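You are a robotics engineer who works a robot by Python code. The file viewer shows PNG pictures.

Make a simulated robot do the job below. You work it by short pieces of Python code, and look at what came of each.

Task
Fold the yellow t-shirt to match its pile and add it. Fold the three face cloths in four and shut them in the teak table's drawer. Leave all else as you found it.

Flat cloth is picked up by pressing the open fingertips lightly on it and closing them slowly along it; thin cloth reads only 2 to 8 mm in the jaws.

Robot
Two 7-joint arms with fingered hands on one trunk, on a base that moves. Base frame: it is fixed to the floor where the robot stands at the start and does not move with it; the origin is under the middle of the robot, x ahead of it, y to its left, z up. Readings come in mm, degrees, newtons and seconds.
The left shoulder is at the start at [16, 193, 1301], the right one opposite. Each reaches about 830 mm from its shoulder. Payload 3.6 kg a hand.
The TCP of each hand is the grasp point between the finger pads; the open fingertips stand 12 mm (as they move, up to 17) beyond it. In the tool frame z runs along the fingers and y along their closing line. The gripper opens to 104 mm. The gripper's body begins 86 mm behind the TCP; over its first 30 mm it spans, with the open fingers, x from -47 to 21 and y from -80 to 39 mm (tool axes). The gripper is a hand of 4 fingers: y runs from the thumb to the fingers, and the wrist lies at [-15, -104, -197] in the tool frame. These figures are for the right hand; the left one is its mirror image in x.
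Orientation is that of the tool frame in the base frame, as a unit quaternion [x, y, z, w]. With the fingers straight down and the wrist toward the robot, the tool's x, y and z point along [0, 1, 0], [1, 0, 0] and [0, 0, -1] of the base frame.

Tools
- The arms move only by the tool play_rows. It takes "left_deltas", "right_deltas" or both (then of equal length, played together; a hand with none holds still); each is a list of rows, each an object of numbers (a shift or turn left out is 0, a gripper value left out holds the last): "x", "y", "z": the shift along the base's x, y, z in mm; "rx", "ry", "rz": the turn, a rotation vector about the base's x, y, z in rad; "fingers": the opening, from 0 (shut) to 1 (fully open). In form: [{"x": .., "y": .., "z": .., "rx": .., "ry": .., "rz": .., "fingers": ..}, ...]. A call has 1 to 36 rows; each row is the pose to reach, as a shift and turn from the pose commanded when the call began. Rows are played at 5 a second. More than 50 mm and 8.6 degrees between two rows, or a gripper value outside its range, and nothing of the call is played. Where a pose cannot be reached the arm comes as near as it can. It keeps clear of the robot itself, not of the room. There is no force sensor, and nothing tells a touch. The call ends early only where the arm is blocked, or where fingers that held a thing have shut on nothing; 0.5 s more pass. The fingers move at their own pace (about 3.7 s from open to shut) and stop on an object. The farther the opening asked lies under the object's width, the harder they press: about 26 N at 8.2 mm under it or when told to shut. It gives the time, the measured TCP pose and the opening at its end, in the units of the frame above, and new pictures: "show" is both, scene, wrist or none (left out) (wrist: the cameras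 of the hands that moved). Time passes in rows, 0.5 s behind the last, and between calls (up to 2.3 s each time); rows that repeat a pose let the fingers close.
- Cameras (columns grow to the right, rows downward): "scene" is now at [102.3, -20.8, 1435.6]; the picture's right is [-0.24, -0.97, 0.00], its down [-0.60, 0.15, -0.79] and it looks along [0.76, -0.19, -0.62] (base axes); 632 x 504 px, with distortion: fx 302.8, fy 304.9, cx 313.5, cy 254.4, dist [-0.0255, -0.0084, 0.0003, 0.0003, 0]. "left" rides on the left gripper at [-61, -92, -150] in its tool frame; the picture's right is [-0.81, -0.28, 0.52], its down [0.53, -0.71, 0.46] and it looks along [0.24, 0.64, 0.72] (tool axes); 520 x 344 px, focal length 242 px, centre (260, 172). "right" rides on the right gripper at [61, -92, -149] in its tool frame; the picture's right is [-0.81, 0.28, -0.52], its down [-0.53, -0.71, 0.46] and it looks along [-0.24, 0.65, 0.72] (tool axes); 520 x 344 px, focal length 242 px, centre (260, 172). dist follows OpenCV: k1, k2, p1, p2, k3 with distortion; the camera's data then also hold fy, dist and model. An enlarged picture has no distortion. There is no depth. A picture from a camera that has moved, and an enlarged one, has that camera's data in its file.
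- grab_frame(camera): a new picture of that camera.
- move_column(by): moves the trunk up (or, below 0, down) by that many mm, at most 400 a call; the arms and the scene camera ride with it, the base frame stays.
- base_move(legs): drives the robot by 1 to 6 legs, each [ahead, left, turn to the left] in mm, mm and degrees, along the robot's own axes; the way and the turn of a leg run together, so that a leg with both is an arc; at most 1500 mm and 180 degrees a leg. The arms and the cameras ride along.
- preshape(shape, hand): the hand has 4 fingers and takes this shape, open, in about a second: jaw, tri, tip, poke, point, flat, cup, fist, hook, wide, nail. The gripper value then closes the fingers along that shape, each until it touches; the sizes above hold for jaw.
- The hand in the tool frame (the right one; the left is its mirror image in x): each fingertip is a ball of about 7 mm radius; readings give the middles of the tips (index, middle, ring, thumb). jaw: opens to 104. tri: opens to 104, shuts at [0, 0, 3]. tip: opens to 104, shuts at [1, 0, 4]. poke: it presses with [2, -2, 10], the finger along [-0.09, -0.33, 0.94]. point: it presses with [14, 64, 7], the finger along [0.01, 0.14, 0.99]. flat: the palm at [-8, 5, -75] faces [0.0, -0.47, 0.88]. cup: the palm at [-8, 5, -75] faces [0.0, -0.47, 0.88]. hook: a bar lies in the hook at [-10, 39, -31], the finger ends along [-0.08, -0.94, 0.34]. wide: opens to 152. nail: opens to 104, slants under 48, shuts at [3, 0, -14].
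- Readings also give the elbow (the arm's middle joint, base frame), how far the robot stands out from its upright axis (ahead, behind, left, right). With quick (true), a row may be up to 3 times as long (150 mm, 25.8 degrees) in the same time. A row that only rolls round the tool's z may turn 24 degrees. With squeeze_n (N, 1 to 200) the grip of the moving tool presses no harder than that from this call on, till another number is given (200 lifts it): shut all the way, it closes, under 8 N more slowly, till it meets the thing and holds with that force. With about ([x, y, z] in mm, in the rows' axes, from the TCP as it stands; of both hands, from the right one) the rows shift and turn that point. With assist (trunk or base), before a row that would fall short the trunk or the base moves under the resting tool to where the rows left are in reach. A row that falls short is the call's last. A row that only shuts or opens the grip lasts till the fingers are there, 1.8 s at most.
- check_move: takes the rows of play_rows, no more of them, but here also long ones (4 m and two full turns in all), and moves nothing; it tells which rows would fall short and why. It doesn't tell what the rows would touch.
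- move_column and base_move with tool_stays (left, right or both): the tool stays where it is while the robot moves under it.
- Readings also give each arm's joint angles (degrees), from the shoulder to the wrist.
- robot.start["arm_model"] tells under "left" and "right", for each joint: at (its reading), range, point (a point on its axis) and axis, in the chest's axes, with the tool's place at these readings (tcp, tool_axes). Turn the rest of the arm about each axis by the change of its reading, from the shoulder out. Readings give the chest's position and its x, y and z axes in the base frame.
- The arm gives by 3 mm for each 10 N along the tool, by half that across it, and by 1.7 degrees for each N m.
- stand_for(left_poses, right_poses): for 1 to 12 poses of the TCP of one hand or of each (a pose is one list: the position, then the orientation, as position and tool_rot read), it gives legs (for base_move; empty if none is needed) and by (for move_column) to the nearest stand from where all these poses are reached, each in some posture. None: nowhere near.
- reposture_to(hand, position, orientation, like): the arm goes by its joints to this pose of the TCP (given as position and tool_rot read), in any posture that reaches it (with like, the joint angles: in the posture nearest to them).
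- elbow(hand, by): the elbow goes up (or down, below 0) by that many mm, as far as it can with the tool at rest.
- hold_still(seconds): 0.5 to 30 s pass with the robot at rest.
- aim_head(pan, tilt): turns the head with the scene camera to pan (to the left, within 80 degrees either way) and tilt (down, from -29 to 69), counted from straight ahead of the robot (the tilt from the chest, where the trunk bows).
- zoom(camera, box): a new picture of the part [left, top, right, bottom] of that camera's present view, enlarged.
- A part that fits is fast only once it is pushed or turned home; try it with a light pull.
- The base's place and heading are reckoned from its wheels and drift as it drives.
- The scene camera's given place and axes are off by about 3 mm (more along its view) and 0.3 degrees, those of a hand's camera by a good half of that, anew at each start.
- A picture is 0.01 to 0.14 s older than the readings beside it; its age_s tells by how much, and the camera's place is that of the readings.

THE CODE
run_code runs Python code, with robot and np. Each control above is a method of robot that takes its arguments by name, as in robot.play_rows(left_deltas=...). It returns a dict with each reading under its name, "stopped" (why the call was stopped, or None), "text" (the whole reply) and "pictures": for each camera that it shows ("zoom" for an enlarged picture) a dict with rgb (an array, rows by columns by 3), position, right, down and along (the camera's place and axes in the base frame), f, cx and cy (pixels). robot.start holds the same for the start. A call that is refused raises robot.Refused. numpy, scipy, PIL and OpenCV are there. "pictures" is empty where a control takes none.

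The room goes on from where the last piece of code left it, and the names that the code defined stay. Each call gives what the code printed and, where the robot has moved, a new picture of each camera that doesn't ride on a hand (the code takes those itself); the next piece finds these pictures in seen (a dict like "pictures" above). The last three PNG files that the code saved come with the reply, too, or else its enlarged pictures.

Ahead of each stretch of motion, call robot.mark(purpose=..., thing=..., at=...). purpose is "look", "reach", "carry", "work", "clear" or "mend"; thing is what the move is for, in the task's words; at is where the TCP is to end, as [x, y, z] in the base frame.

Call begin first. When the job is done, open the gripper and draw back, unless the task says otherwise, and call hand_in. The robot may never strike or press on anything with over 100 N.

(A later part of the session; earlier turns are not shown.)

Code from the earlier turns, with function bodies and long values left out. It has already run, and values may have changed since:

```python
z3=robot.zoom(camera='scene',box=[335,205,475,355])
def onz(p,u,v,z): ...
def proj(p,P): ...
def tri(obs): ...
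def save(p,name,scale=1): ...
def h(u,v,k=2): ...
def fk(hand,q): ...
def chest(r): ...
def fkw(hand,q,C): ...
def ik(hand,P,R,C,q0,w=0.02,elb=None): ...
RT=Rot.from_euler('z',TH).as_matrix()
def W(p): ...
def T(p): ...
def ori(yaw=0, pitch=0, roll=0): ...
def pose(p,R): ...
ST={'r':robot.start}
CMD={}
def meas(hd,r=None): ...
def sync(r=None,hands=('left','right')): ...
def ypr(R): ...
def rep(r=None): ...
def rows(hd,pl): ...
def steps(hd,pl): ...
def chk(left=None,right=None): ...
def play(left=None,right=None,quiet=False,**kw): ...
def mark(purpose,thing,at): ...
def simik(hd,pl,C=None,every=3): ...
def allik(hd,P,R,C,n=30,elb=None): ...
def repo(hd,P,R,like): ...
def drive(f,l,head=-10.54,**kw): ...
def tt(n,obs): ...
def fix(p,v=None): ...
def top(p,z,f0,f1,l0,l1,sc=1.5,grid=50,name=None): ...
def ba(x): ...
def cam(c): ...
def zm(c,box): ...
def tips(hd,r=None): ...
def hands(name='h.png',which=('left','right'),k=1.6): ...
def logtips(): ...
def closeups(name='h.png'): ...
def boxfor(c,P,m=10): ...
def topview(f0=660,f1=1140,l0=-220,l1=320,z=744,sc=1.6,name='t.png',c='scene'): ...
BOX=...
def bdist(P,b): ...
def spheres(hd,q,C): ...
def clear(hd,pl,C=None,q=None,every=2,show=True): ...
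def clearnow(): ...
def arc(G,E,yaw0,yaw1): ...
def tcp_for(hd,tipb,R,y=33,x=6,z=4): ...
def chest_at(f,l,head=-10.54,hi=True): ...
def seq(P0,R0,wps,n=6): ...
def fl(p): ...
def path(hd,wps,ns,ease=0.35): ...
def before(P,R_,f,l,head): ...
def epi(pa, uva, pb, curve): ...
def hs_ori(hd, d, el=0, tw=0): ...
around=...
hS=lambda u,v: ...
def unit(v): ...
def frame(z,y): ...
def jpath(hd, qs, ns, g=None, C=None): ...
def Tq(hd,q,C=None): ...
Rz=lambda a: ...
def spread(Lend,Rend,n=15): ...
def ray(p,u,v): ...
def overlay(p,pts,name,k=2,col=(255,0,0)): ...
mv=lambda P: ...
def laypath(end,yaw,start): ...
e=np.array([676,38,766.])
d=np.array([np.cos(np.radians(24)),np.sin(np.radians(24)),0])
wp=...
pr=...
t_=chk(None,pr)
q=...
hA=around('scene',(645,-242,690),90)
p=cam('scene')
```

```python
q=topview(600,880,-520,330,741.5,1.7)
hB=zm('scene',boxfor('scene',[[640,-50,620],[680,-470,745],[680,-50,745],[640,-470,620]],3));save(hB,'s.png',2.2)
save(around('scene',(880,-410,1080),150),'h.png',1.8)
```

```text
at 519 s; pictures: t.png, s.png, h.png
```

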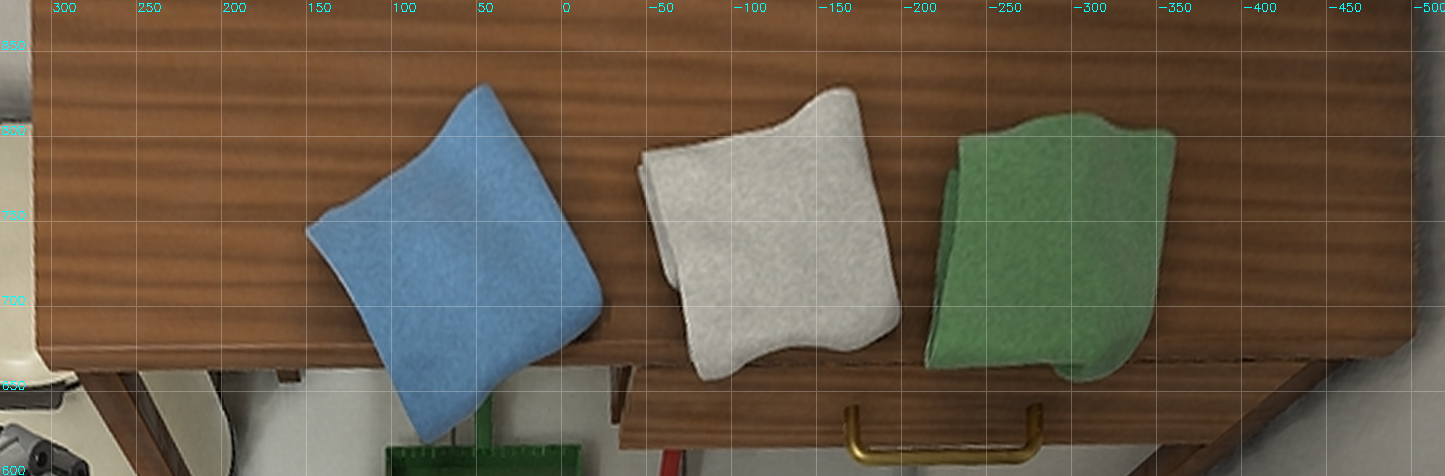

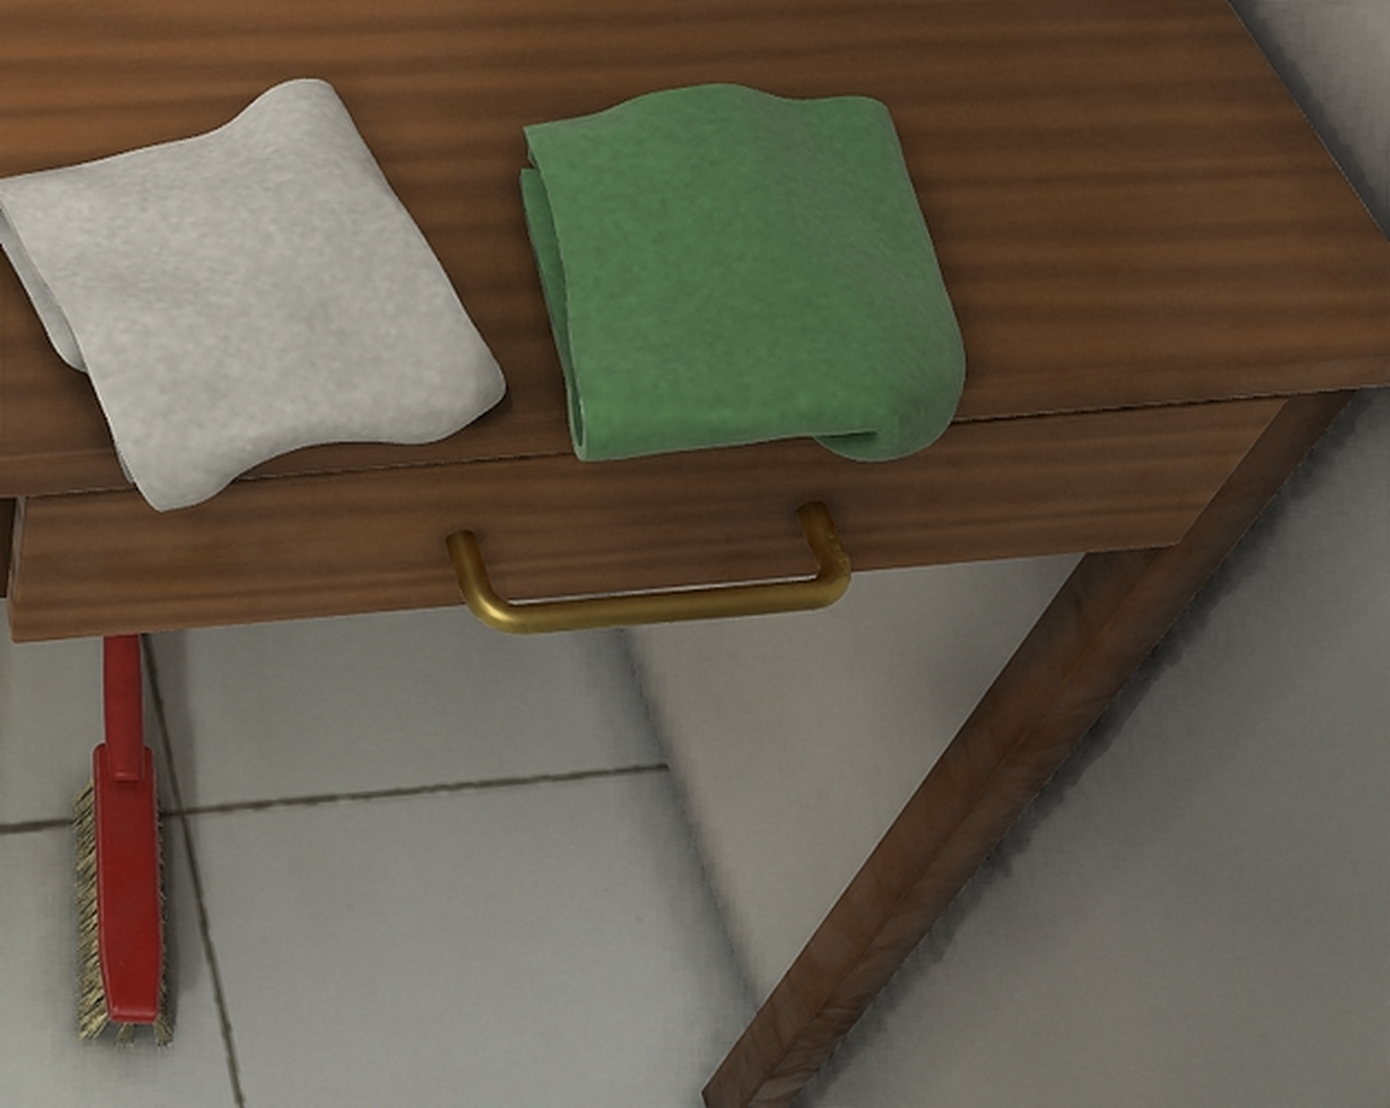

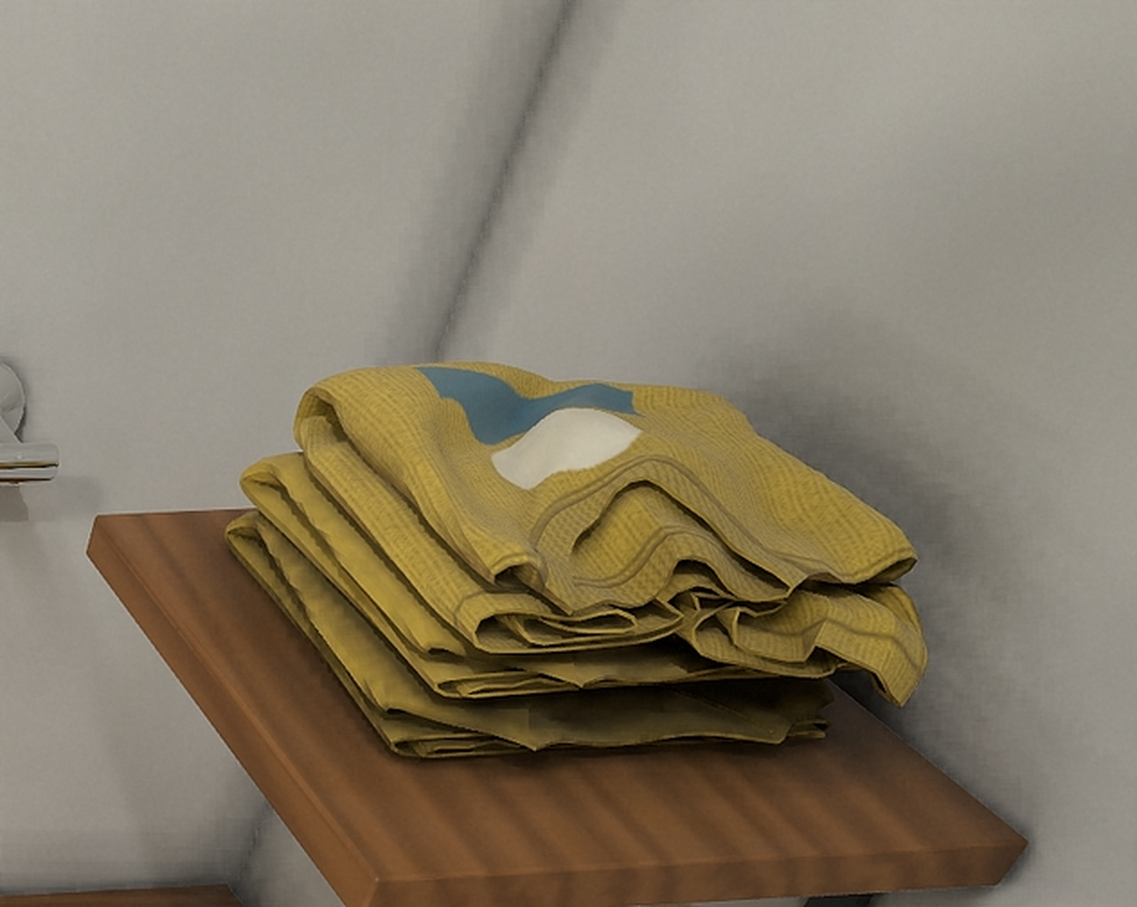

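```python
tt('bendL',[(hA,*h(322,355,1.5)),(hB,*h(510,617,2.2))]);tt('bendR',[(hA,*h(648,322,1.5)),(hB,*h(828,592,2.2))])
HB=np.array([649,-251,679.])
RH=frame((1,-0.05,0.12),(0.12,0,-1))
C0=chest(ST['r']);C_=(C0[0]+[10,0,-100],C0[1])
for P_ in (HB+[-75,0,-5],HB+[10,0,0],HB+[-230,0,0]):
    for seed in ([15,10,-10,70,90,-15,100],[15,10,-10,70,30,25,160]):
        q,e_,pts=ik('right',W(P_),RT@RH,C_,seed);print(P_,q.round(),round(e_,1),T(pts[3]).round(),T(pts[5]).round())
```

```text
bendL [ 646.2 -201.   679.1] [0.6 0.6]
bendR [ 647.3 -305.6  677.7] [0.8 0.8]
[ 574. -251.  674.] [  8.  -9.  22.  94.  43. -30. 125.] 0.0 [ 119. -100.  836.] [ 367. -226.  754.]
[ 574. -251.  674.] [  4.   9.   3.  94.  23. -19. 166.] 0.0 [  94. -186.  842.] [ 367. -226.  754.]
[ 659. -251.  679.] [ 22.  -8.  23.  82.  35. -30. 129.] 0.0 [ 199. -108.  836.] [ 452. -226.  759.]
[ 659. -251.  679.] [ 19.   8.   2.  82.  20. -21. 167.] 0.0 [ 175. -186.  836.] [ 452. -226.  759.]
[ 419. -251.  679.] [-23.  29.  -8. 108. 114.  14.  92.] 0.0 [ -21. -274.  925.] [ 212. -226.  759.]
[ 419. -251.  679.] [-18.  44. -23. 108. 109.  29. 108.] 0.0 [  18. -336.  945.] [ 212. -226.  759.]
at 519 s; pictures: none, as the robot has not moved
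```

```python
HB=np.array([647,-252,678.5])
mark('reach','drawer',HB);r=robot.move_column(by=-100);sync(r);rep()
C=chest(ST['r']);Ppre=HB+[-75,4,-6]
qH,e_,pts=ik('right',W(Ppre),RT@RH,C,[8,5,5,94,50,-22,130]);print(qH.round(),e_)
pr=jpath('right',[qH],[26])
for i in range(0,26,3): print(i,pr[i][0].round(),(pr[i][1]@[0,0,1]).round(2))
chk(None,pr);clear('right',pr)
RMid=frame((0.8,0.55,-0.15),(0.55,-0.8,0))
pr2=path('right',[((470,-150,695),RMid,0.32),(Ppre,RH,0.3)],[12,12]);chk(None,pr2);simik('right',pr2)
```

```text
t 520.5 stopped None base [111.3  53.3] -15.2 chest [ 171.3   50.3 1148.4] out [420.0, 270.0, 550.0, 490.0]
  left [507.3 237.4 751. ] err [0. 0. 0.] ypr [-30.3  45.9  -5.1] w 22.4 elb [ 181.6  522.  1002. ] q [  2  66 -29 114  61  32 -17]
  right [334.1 -62.  707.4] err [0. 0. 0.] ypr [17.6 45.9  0.4] w 36.9 elb [  55.6 -358.9  944. ] q [  -1   50  -58  115 -112  -54  124]
[ 12.  -4.  15.  98.  39. -26. 137.] 0.005769061340031375
0 [354. -72. 696.] [ 0.7  0.2 -0.7]
3 [ 403. -103.  668.] [ 0.6  0.2 -0.8]
6 [ 441. -128.  646.] [ 0.6  0.2 -0.8]
9 [ 471. -146.  631.] [ 0.6  0.3 -0.8]
12 [ 498. -158.  624.] [ 0.6  0.4 -0.7]
15 [ 523. -167.  627.] [ 0.7  0.5 -0.5]
18 [ 546. -180.  638.] [ 0.8  0.5 -0.3]
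21 [ 565. -202.  654.] [ 0.9  0.3 -0.1]
24 [ 573. -235.  669.] [1.  0.1 0.1]
right rows 26 max step (np.float64(24.7), np.float64(8.8))
every row is in reach
right ikerr 0.0 q [ 10   9   3  98  19 -19 170] elb [  91. -189.  840.] {}
right rows 24 max step (np.float64(15.2), np.float64(8.1))
right hand would fall short: row 7, 8, 9, 10, 11, 12, 13, 14, 15, 16, 17, 18, 19, 20, 21, 22, 23, 24 (row 7: joint 7 at its end (1 is at the shoulder); short by 12.0 mm and 6.0 degrees; another posture of the arm reaches the last pose; with assist the robot looks for a place from which the rows are in reach)
0 [   1.   50.  -59.  114. -112.  -55.  133.] 0.0 elb [  60.6 -359.6  941.6]
3 [   5.   50.  -58.  109. -110.  -59.  158.] 0.0 elb [  75.2 -357.5  931.8]
6 [ 28.  52. -83. 109. -90. -74. 170.] 22.8 elb [ 150.5 -371.4  924.9]
9 [ -9.  22. -15. 116. -90. -20. 170.] 63.4 elb [   0.5 -238.3  894.7]
12 [ -3. -12.  16.  98. -51.  26. 136.] 0.0 elb [ 34.3 -76.2 865.4]
15 [  0.  -5.  10.  97. -42.  12. 156.] 0.0 elb [  43.2 -111.5  854.9]
18 [  4.   4.   3.  97. -26.  -2. 170.] 0.0 elb [  57.3 -157.8  847.5]
21 [  8.   9.   1.  98.   3. -12. 170.] 0.0 elb [  77.2 -185.   842.9]
23 [ 10.   9.   3.  98.  19. -19. 170.] 0.0 elb [  90.5 -189.3  839.6]
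at 520 s; pictures: scene
```

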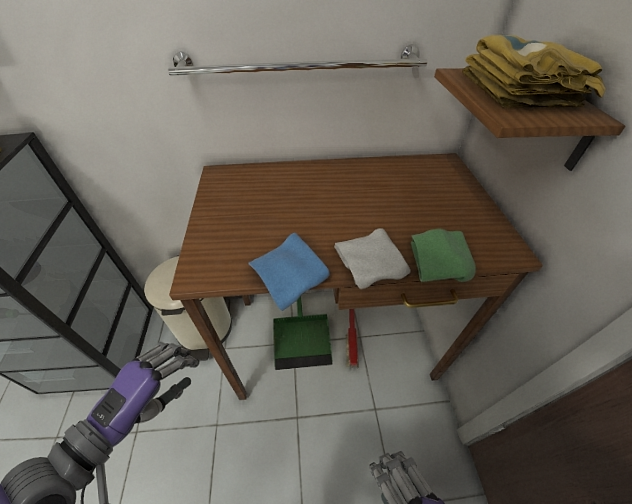

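```python
import inspect
rep()
print(HB,Ppre,RH,qH)
```

```text
t 520.5 stopped None base [111.3  53.3] -15.2 chest [ 171.3   50.3 1148.4] out [420.0, 270.0, 550.0, 490.0]
  left [507.3 237.4 751. ] err [0. 0. 0.] ypr [-30.3  45.9  -5.1] w 22.4 elb [ 181.6  522.  1002. ] q [  2  66 -29 114  61  32 -17]
  right [334.1 -62.  707.4] err [0. 0. 0.] ypr [17.6 45.9  0.4] w 36.9 elb [  55.6 -358.9  944. ] q [  -1   50  -58  115 -112  -54  124]
[ 647.  -252.   678.5] [ 572.  -248.   672.5] [[-0.   0.1  1. ]
 [-1.   0.  -0. ]
 [-0.  -1.   0.1]] [ 12.3  -3.7  15.4  98.   38.8 -26.  136.5]
at 520 s; pictures: none, as the robot has not moved
```

```python
s=cam('scene');overlay(s,{'HB':HB,'pre':Ppre,'R':CMD['right'][0],'L':CMD['left'][0]},'s.png',2)
pl=jpath('right',[qH],[28],g=[0.35])
t=chk(None,pl)
for i in range(0,28,2): print(i,pl[i][0].round(),pl[i][1][:,2].round(2),pl[i][1][:,1].round(2))
print(pl[-1][0],pl[-1][1])
print(BOX)
hands()
```

```text
right rows 28 max step (np.float64(23.0), np.float64(8.2))
every row is in reach
0 [352. -72. 697.] [ 0.7  0.2 -0.7] [0.7 0.1 0.7]
2 [385. -91. 678.] [ 0.6  0.2 -0.8] [ 0.8 -0.1  0.6]
4 [ 412. -109.  662.] [ 0.6  0.2 -0.8] [ 0.8 -0.2  0.6]
6 [ 435. -124.  649.] [ 0.6  0.2 -0.8] [ 0.8 -0.4  0.4]
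8 [ 455. -137.  638.] [ 0.5  0.2 -0.8] [ 0.7 -0.6  0.3]
10 [ 473. -147.  630.] [ 0.6  0.3 -0.8] [ 0.7 -0.8  0.1]
12 [ 490. -155.  625.] [ 0.6  0.4 -0.7] [ 0.5 -0.8 -0. ]
14 [ 506. -161.  624.] [ 0.6  0.4 -0.7] [ 0.4 -0.9 -0.2]
16 [ 521. -166.  627.] [ 0.7  0.5 -0.5] [ 0.3 -0.9 -0.4]
18 [ 536. -174.  632.] [ 0.8  0.5 -0.4] [ 0.2 -0.8 -0.6]
20 [ 550. -183.  641.] [ 0.9  0.4 -0.3] [ 0.1 -0.7 -0.7]
22 [ 561. -197.  651.] [ 0.9  0.3 -0.1] [ 0.1 -0.5 -0.9]
24 [ 569. -214.  661.] [ 1.   0.2 -0. ] [ 0.  -0.3 -0.9]
26 [ 573. -236.  669.] [1.  0.1 0.1] [ 0.1 -0.1 -1. ]
[ 572.  -248.   672.5] [[-0.   0.1  1. ]
 [-1.  -0.  -0. ]
 [-0.  -1.   0.1]]
{'shelf': ([718, -545, 1012], [1010, -282, 1042]), 'pile': ([792, -497, 1040], [985, -325, 1080]), 'wallR': ([-500, -700, 0], [1300, -511, 2500]), 'wallB': ([1155, -700, 0], [1300, 900, 2500]), 'bar': ([1090, -308, 1010], [1112, 318, 1032]), 'table': ([672, -500, 715], [1145, 309, 742])}
at 520 s; pictures: scene, s.png, h.png
```

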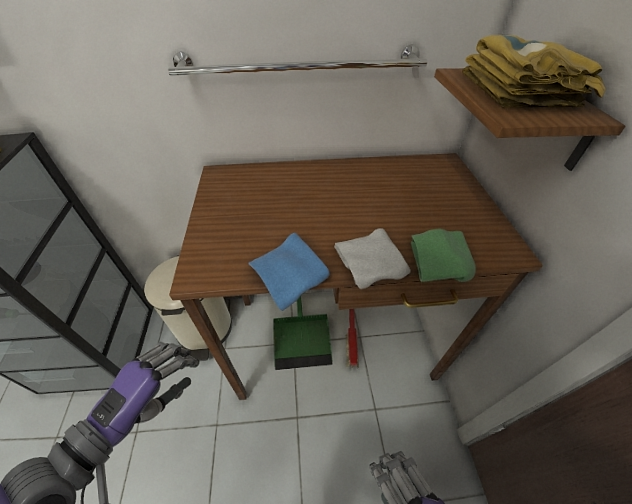

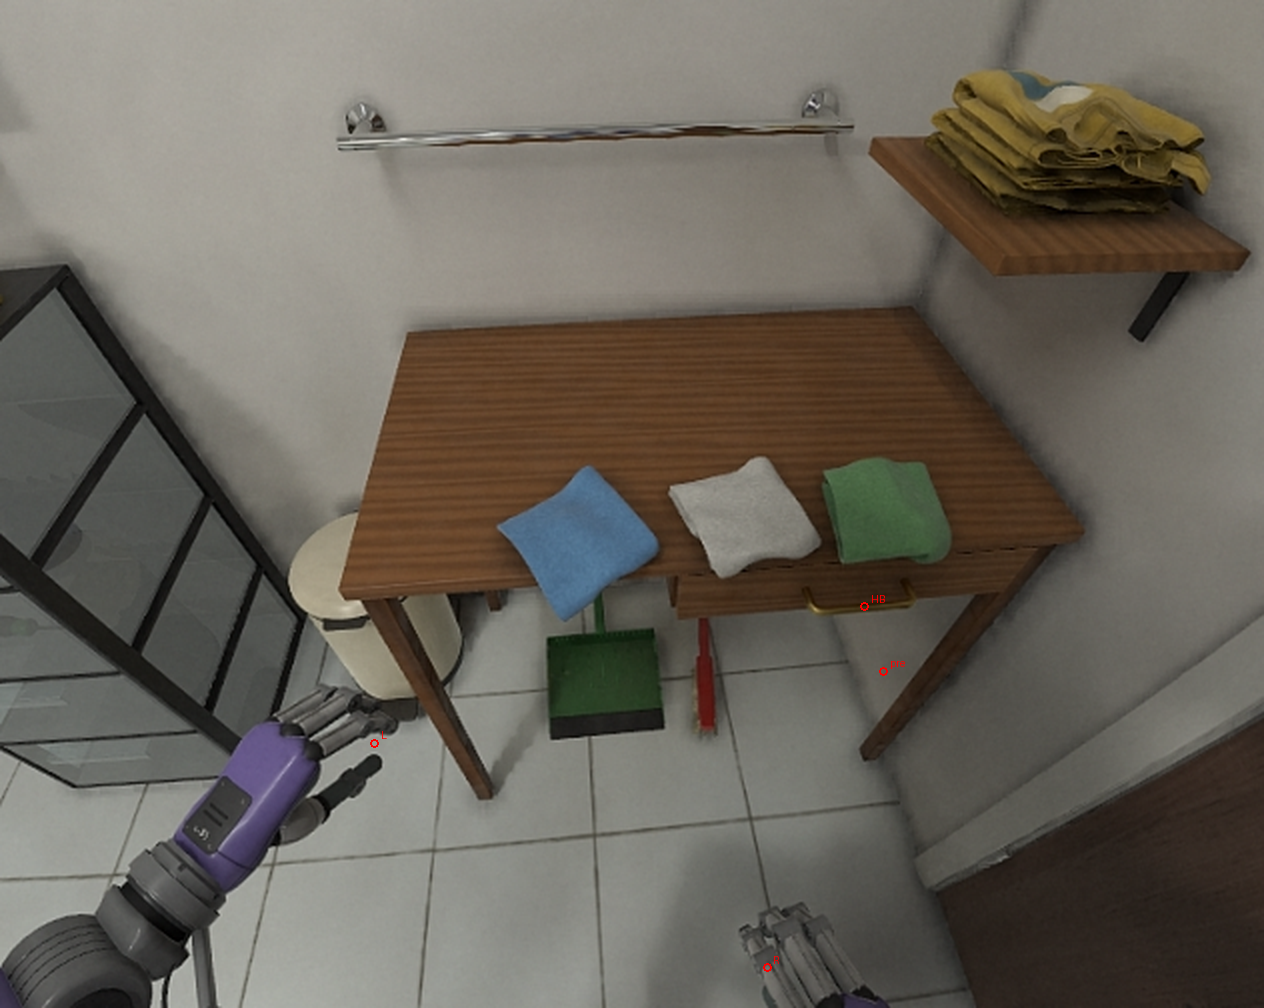

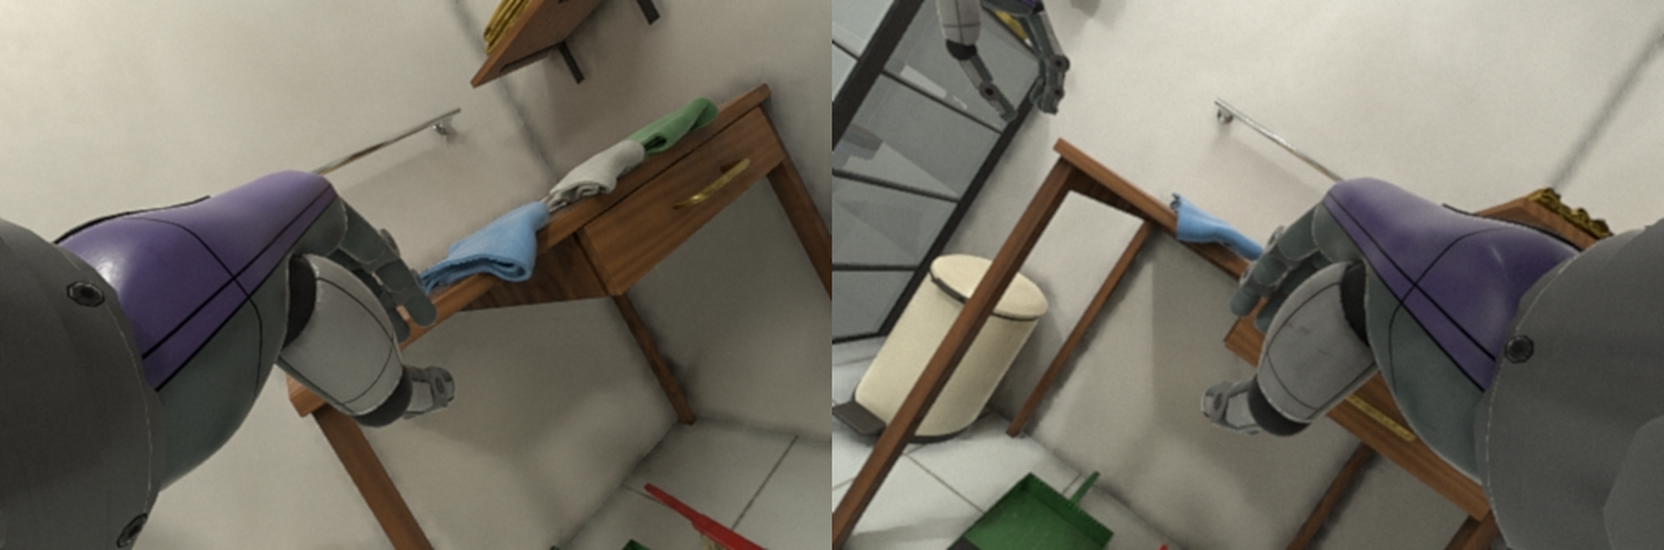

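```python
mark('reach',"teak table's drawer handle",HB+[8,0,0])
pl=jpath('right',[qH],[28],g=[0.33])
clear('right',pl)
r=play(None,pl)
p=cam('right');overlay(p,{'HB':HB,'a':HB+[0,51,0],'b':HB+[0,-54,0]},'r.png',2)
z1=around('left',HB+[-30,0,0],110);overlay(z1,{'HB':HB,'tcp':CMD['right'][0]},'l.png',1.5)
z2=around('scene',HB+[-30,0,0],110);overlay(z2,{'HB':HB,'tcp':CMD['right'][0]},'s.png',1.5)
print(tips('right'))
```

```text
right ikerr 0.0 q [ 10   9   3  98  19 -19 170] elb [  91. -189.  840.] {}
t 526.5 stopped None base [111.3  53.3] -15.2 chest [ 171.3   50.4 1148. ] out [500.0, 270.0, 550.0, 350.0]
  left [507.  237.5 750.2] err [-0.3  0.1 -0.8] ypr [-30.5  45.9  -5. ] w 22.4 elb [ 181.6  522.  1002. ] q [  2  66 -29 114  61  32 -17]
  right [ 572.2 -247.6  672. ] err [ 0.2  0.4 -0.5] ypr [  -0.4  -83.2 -177.7] w 35.7 elb [  92.4 -174.   837. ] q [ 10   6   6  98  26 -20 160]
[[ 578.5 -253.7  647.8]
 [ 580.2 -236.6  647.6]
 [ 576.7 -219.9  646.7]
 [ 572.5 -247.9  698. ]]
at 526 s; pictures: scene, r.png, l.png, s.png
```

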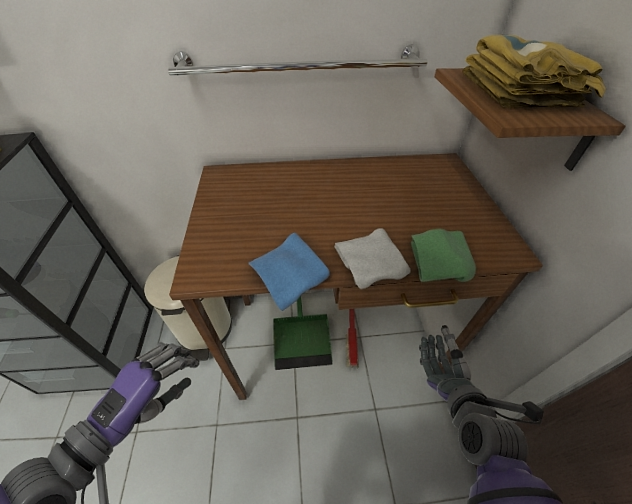

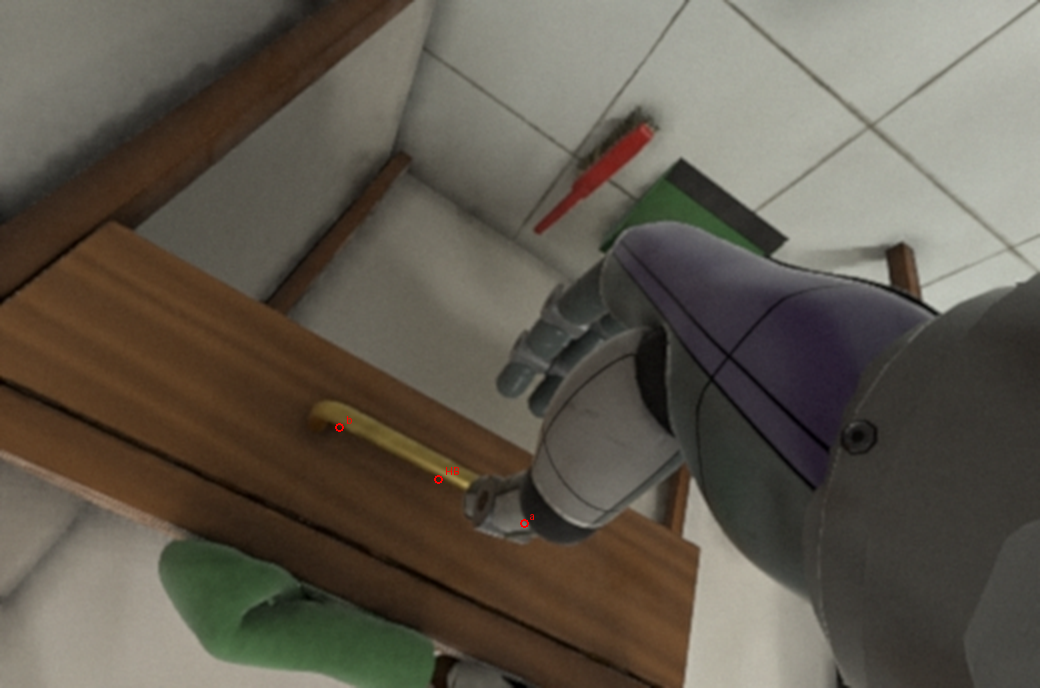

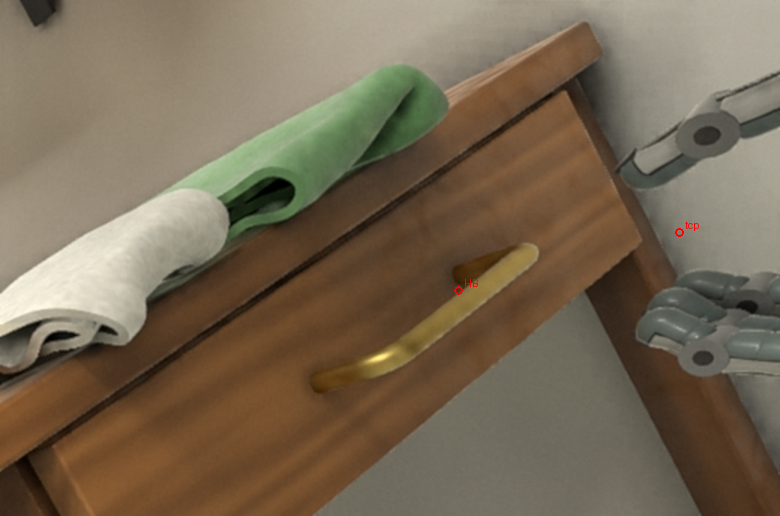

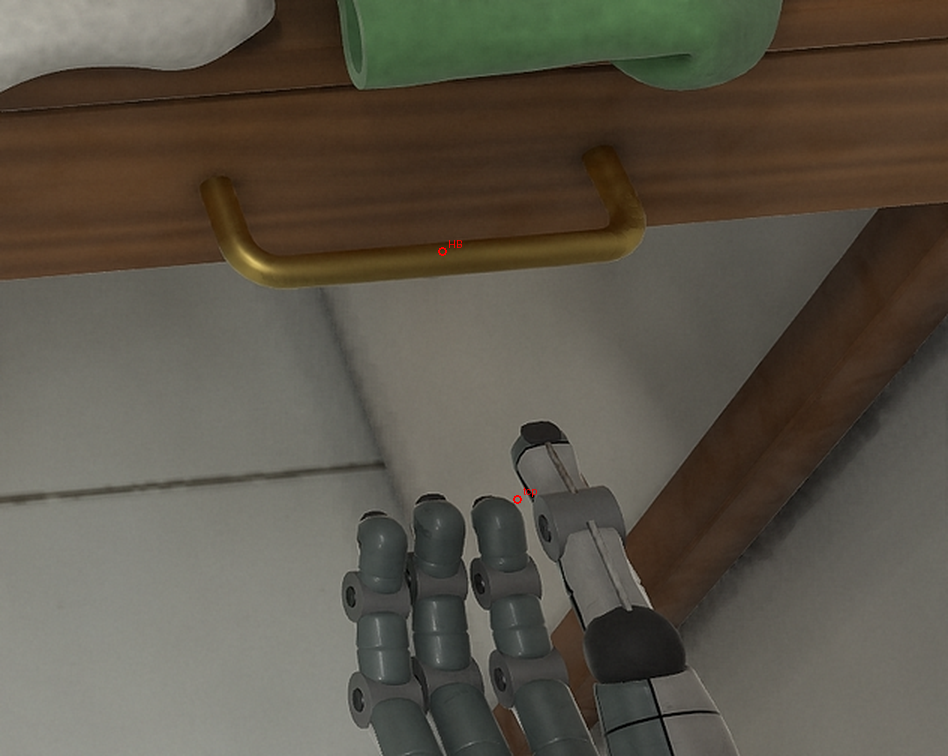

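```python
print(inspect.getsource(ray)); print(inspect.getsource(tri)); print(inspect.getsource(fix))
z3=around('right',HB+[0,-25,0],50);overlay(z3,{'HB':HB},'r.png',1.5)
z1=around('left',HB+[0,0,0],70);overlay(z1,{'HB':HB},'l.png',1.5)
z2=around('scene',HB+[0,0,0],70);overlay(z2,{'HB':HB},'s.png',1.5)
for q in (z1,z2,z3): print(q['rgb'].shape, T(q['position']))
```

```text
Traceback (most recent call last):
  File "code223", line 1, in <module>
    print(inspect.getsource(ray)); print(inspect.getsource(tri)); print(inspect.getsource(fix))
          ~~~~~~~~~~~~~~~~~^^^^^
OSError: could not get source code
at 526 s; pictures: none, as the robot has not moved
```

```python
z3=around('right',HB+[0,-25,0],50);overlay(z3,{'HB':HB},'r.png',1.5)
z1=around('left',HB+[0,0,0],70);overlay(z1,{'HB':HB},'l.png',1.5)
z2=around('scene',HB+[0,0,0],70);overlay(z2,{'HB':HB},'s.png',1.5)
for q in (z1,z2,z3): print(q['rgb'].shape, T(q['position']))
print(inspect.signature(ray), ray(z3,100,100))
```

```text
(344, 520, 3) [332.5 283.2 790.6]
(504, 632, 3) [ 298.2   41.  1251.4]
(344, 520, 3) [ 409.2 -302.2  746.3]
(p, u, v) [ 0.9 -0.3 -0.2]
at 526 s; pictures: r.png, l.png, s.png
```

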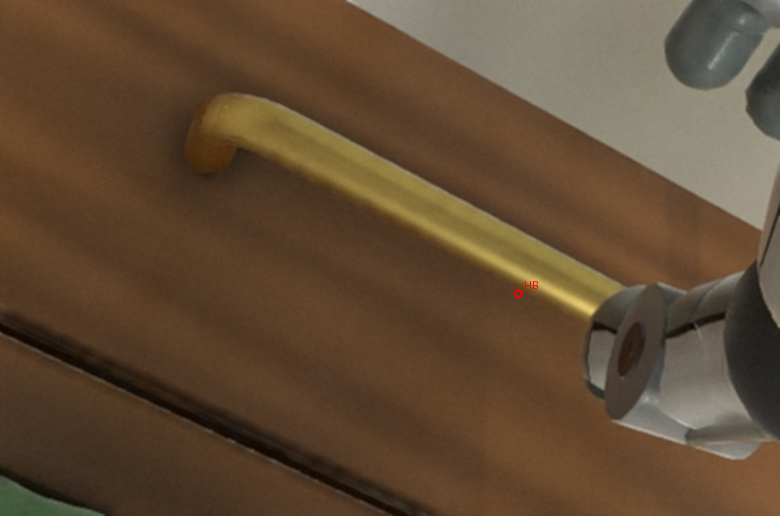

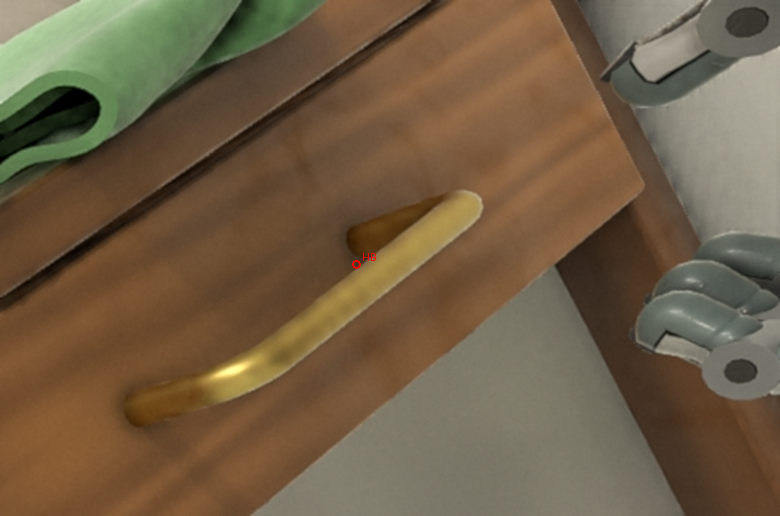

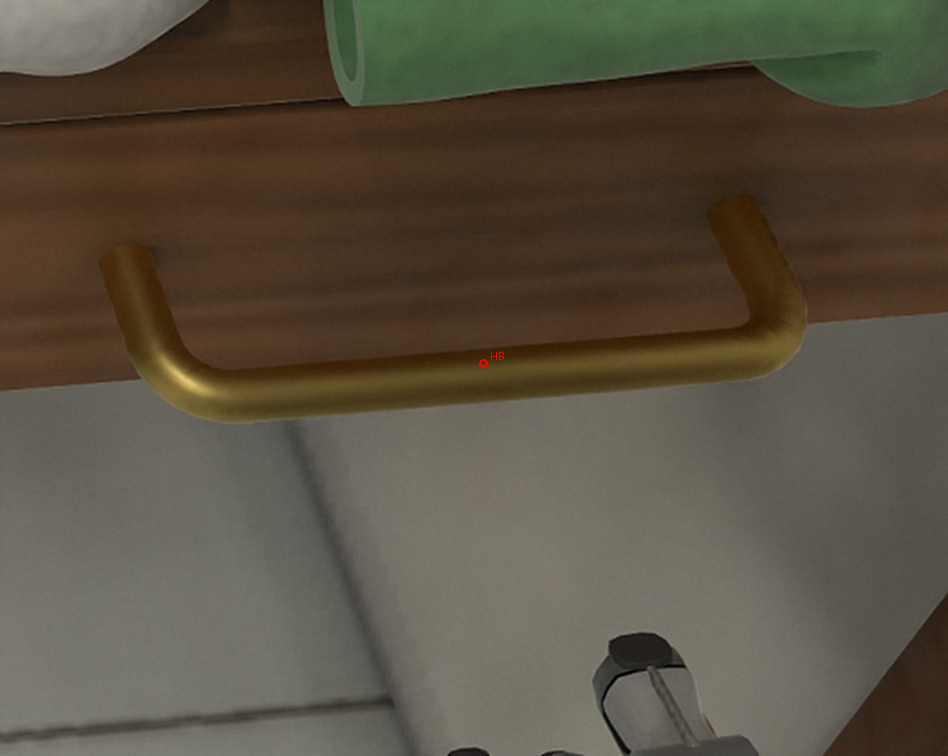

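```python
obs=[(z3,[(300,150),(420,213),(580,294)]),(z1,[(290,347),(370,285),(450,220)]),(z2,[(250,395),(484,376),(720,356)])]
from scipy.optimize import least_squares
def res(x):
    A=np.array([x[0],-252,x[1]]);d=unit([x[2],1,0]);o=[]
    for q,pts in obs:
        for u,v in pts:
            rr=RT.T@np.array(ray(q,u/1.5-.5,v/1.5-.5));c=T(q['position']);n=unit(np.cross(rr,d));o.append(np.dot(A-c,n))
    return o
so=least_squares(res,[647,675,0]);print(so.x.tolist(),np.round(so.fun,1))
print(tt('postR',[(z3,208/1.5,158/1.5),(z1,355/1.5,242/1.5),(z2,731/1.5,203/1.5)]))
print(tt('postL',[(z1,133/1.5,410/1.5),(z2,124/1.5,253/1.5)]))
```

```text
[648.1743056092486, 672.232852981927, -0.015761081834227475] [-0.7 -0.9 -0.5  0.8  1.   0.5 -0.3 -0.   0.1]
postR [ 682.2 -315.9  672.2] [1.3 0.7 0.8]
[ 682.2 -315.9  672.2]
postL [ 680.6 -196.1  671.9] [0.2 0.2]
[ 680.6 -196.1  671.9]
at 526 s; pictures: none, as the robot has not moved
```

```python
HB=np.array([648.2,-256,672.2])
G=np.array([657.5,-264,673.2])
pl=path('right',[(G,RH,0.27)],[6])
pl2=[(G+[-d,0,0],RH,0.0) for d in np.arange(20,321,20)]
t=chk(None,pl+pl2)
simik('right',pl+pl2)
print(robot.start['arm_model']['right'].keys() if isinstance(robot.start['arm_model']['right'],dict) else robot.start['arm_model']['right'])
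print(robot.start['arm_model']['right'])
```

```text
right rows 22 max step (np.float64(20.0), np.float64(0.0))
every row is in reach
0 [ 12.   6.   6.  97.  26. -21. 160.] 0.0 elb [ 103.  -174.1  834.1]
3 [ 21.   7.   6.  89.  25. -22. 160.] 0.0 elb [ 149.2 -180.7  827.8]
6 [ 22.   8.   5.  88.  26. -22. 160.] 0.0 elb [ 155.6 -185.3  827.9]
9 [ 12.   9.   6.  97.  28. -20. 160.] 0.0 elb [  97.7 -188.   837.1]
12 [  1.  11.   6. 103.  31. -16. 160.] 0.0 elb [  43.5 -194.7  857.3]
15 [-10.  14.   5. 107.  33.  -9. 161.] 0.0 elb [  -4.4 -206.   887.4]
18 [-20.  17.   4. 109.  35.   1. 162.] 0.0 elb [ -42.8 -221.1  924.5]
21 [-29.  21.   2. 108.  35.  11. 164.] 0.0 elb [ -69.7 -236.3  963. ]
dict_keys(['at', 'range', 'point', 'axis', 'slides', 'tcp', 'tool_axes'])
{'at': [-22.74, 55.92, -5.37, 101.77, 26.57, -25.33, 30.98], 'range': [[-66.0, 170.0], [-23.0, 147.0], [-147.0, 147.0], [2.0, 144.0], [-164.0, 164.0], [-115.0, 115.0], [-172.0, 172.0]], 'point': [[20.0, -124.6, 0.0], [20.0, -192.6, 0.0], [-0.3, -270.1, -48.4], [-21.7, -449.5, -174.5], [61.6, -452.5, -223.5], [240.6, -409.4, -290.3], [281.1, -409.4, -327.5]], 'axis': [[0.0, -1.0, 0.0], [-0.9223, 0.0, 0.3865], [-0.2166, -0.8283, -0.5168], [0.405, -0.5579, 0.7244], [0.9138, 0.2203, -0.3413], [0.3485, -0.8568, 0.38], [0.7366, -0.0003, -0.6763]], 'slides': [False, False, False, False, False, False, False], 'tcp': [379.1, -394.5, -465.4], 'tool_axes': [[-0.0004, 1.0, -0.0009], [0.9834, 0.0006, 0.1813], [0.1813, -0.0008, -0.9834]]}
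at 526 s; pictures: scene
```

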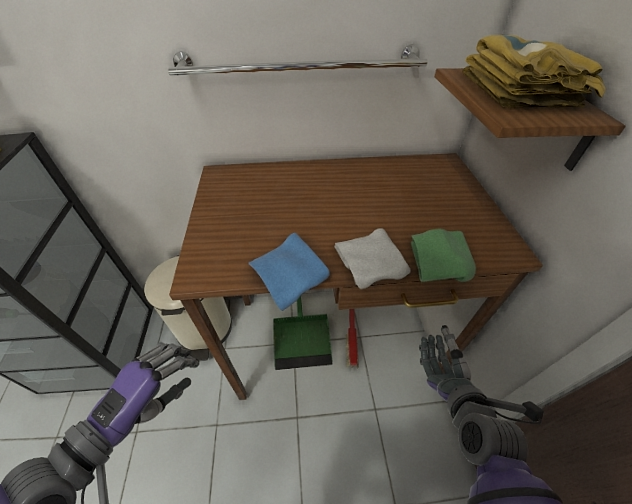

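```python
mark('reach',"teak table's drawer handle",G)
pl=path('right',[(G,RH,0.25)],[6])+[(G,RH,0.0)]
r=play(None,pl,squeeze_n=200)
print(tips('right'))
z1=around('left',HB+[0,0,0],70);overlay(z1,{'HB':HB},'l.png',1.5)
z2=around('scene',HB+[0,0,0],70);overlay(z2,{'HB':HB},'s.png',1.5)
```

```text
t 530.0 stopped None base [111.4  53.3] -15.2 chest [ 171.8   50.3 1148. ] out [590.0, 270.0, 550.0, 360.0]
  left [507.4 237.5 750.1] err [ 0.1  0.1 -0.9] ypr [-30.5  45.9  -5. ] w 22.4 elb [ 181.6  522.  1002. ] q [  2  66 -29 114  61  32 -17]
  right [ 659.9 -263.8  673.9] err [2.4 0.2 0.7] ypr [  -0.7  -83.1 -178.3] w 0.0 elb [ 177.4 -182.6  827. ] q [ 26   7   6  84  27 -23 158]
[[ 664.  -270.8  667.7]
 [ 663.4 -252.4  671.2]
 [ 661.9 -236.6  665.8]
 [ 661.3 -264.4  678.3]]
at 530 s; pictures: scene, l.png, s.png
```

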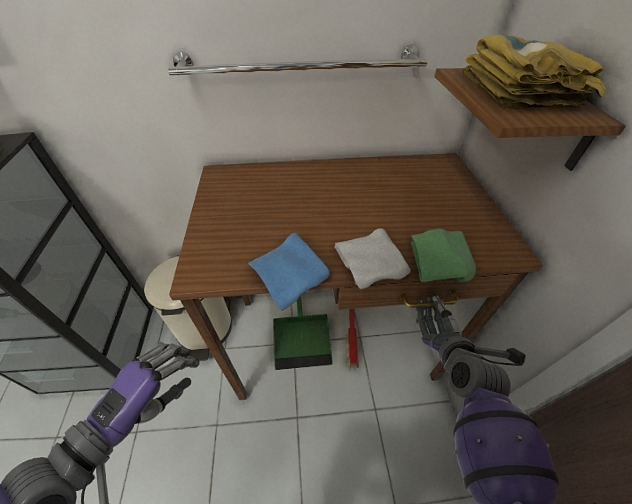

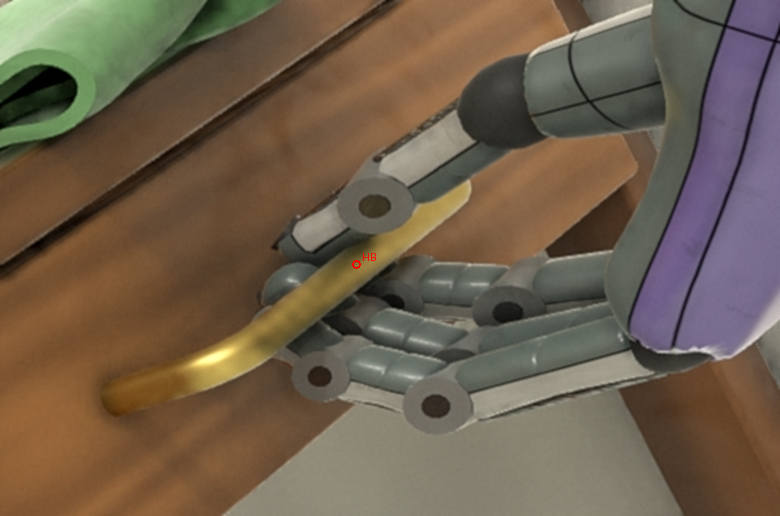

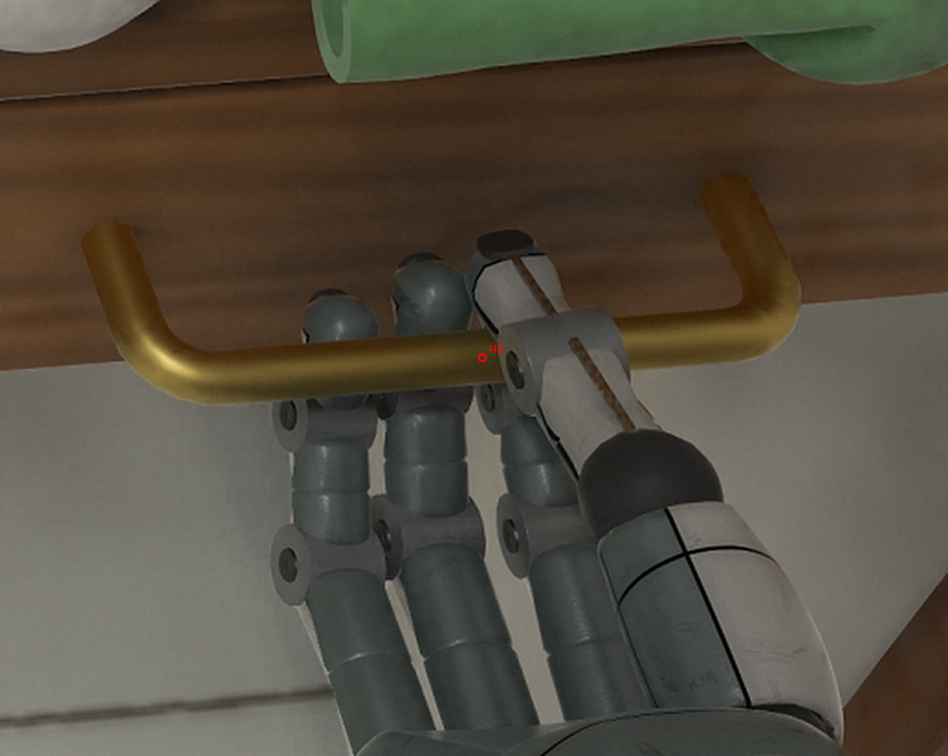

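```python
mark('work',"teak table's drawer",G+[-250,0,0])
ds=[3,8,15,24,35,48]
r=play(None,[(G+[-d,0,0],RH,0.0) for d in ds])
print(tips('right'))
z2=around('scene',HB+[-20,0,0],150);save(z2,'s.png',1.5)
```

```text
t 531.7 stopped None base [111.3  53.3] -15.2 chest [ 171.8   50.1 1147.9] out [540.0, 270.0, 550.0, 360.0]
  left [507.4 237.3 749.9] err [ 0.  -0.1 -1.1] ypr [-30.5  45.9  -5. ] w 22.4 elb [ 181.6  522.  1002. ] q [  2  66 -29 114  61  32 -17]
  right [ 613.7 -264.7  674.6] err [ 4.2 -0.7  1.4] ypr [  -2.2  -83.  -179.5] w 0.0 elb [ 132.1 -185.   830. ] q [ 18   8   6  92  27 -22 159]
[[ 616.9 -270.7  668.2]
 [ 617.1 -253.8  674. ]
 [ 614.6 -237.4  669.7]
 [ 614.9 -264.9  676.5]]
at 532 s; pictures: scene, s.png
```

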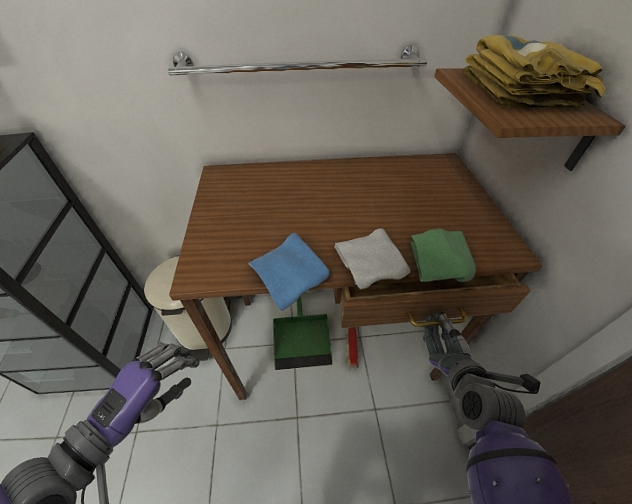

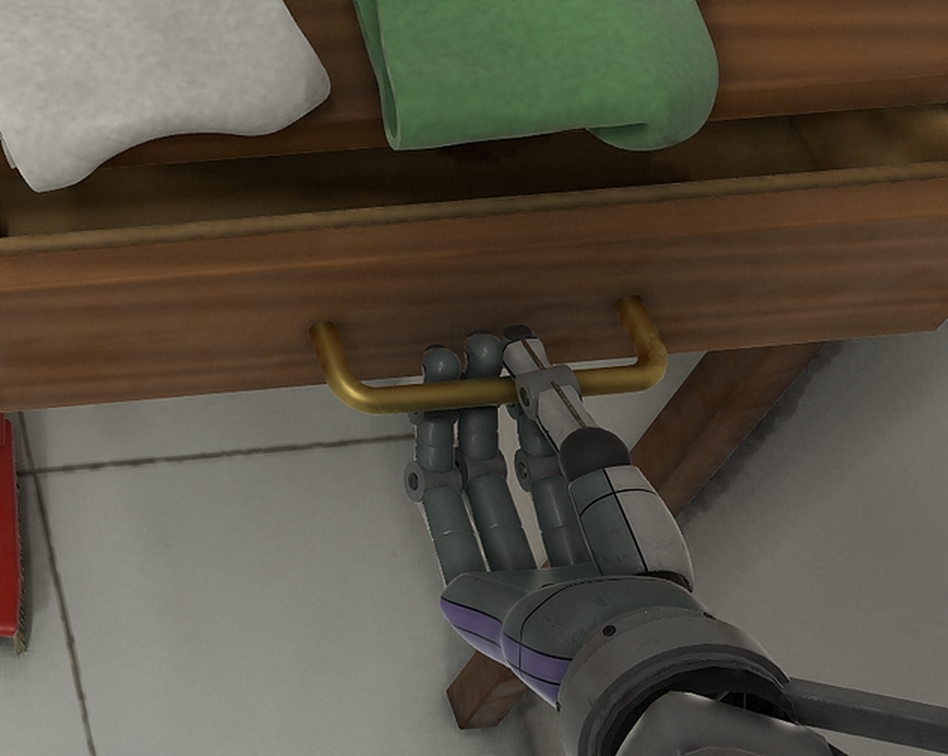

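```python
dd=np.array([-1,-0.016,0.0])
ds=[60,78,98,120,142,164,185,203,218,230,240]
r=play(None,[(G+dd*d,RH,0.0) for d in ds])
print(tips('right'))
z2=around('scene',[560,-250,680],230);save(z2,'s.png',1.8)
z1=around('left',[600,-150,680],260);save(z1,'l.png',2)
```

```text
t 534.2 stopped None base [111.3  53.3] -15.2 chest [ 171.7   50.5 1148. ] out [420.0, 270.0, 550.0, 380.0]
  left [507.3 237.6 750.1] err [-0.   0.2 -0.9] ypr [-30.5  45.9  -5. ] w 22.4 elb [ 181.6  522.  1002. ] q [  2  66 -29 114  61  32 -17]
  right [ 422.2 -267.4  674.4] err [4.7 0.5 1.2] ypr [  -1.2  -83.  -178.6] w 0.0 elb [ -28.2 -214.8  909. ] q [-16  16   6 108  46  -4 150]
[[ 424.7 -271.9  668.3]
 [ 425.2 -255.9  674.1]
 [ 422.3 -240.3  670.3]
 [ 423.4 -267.5  676.3]]
at 534 s; pictures: scene, s.png, l.png
```

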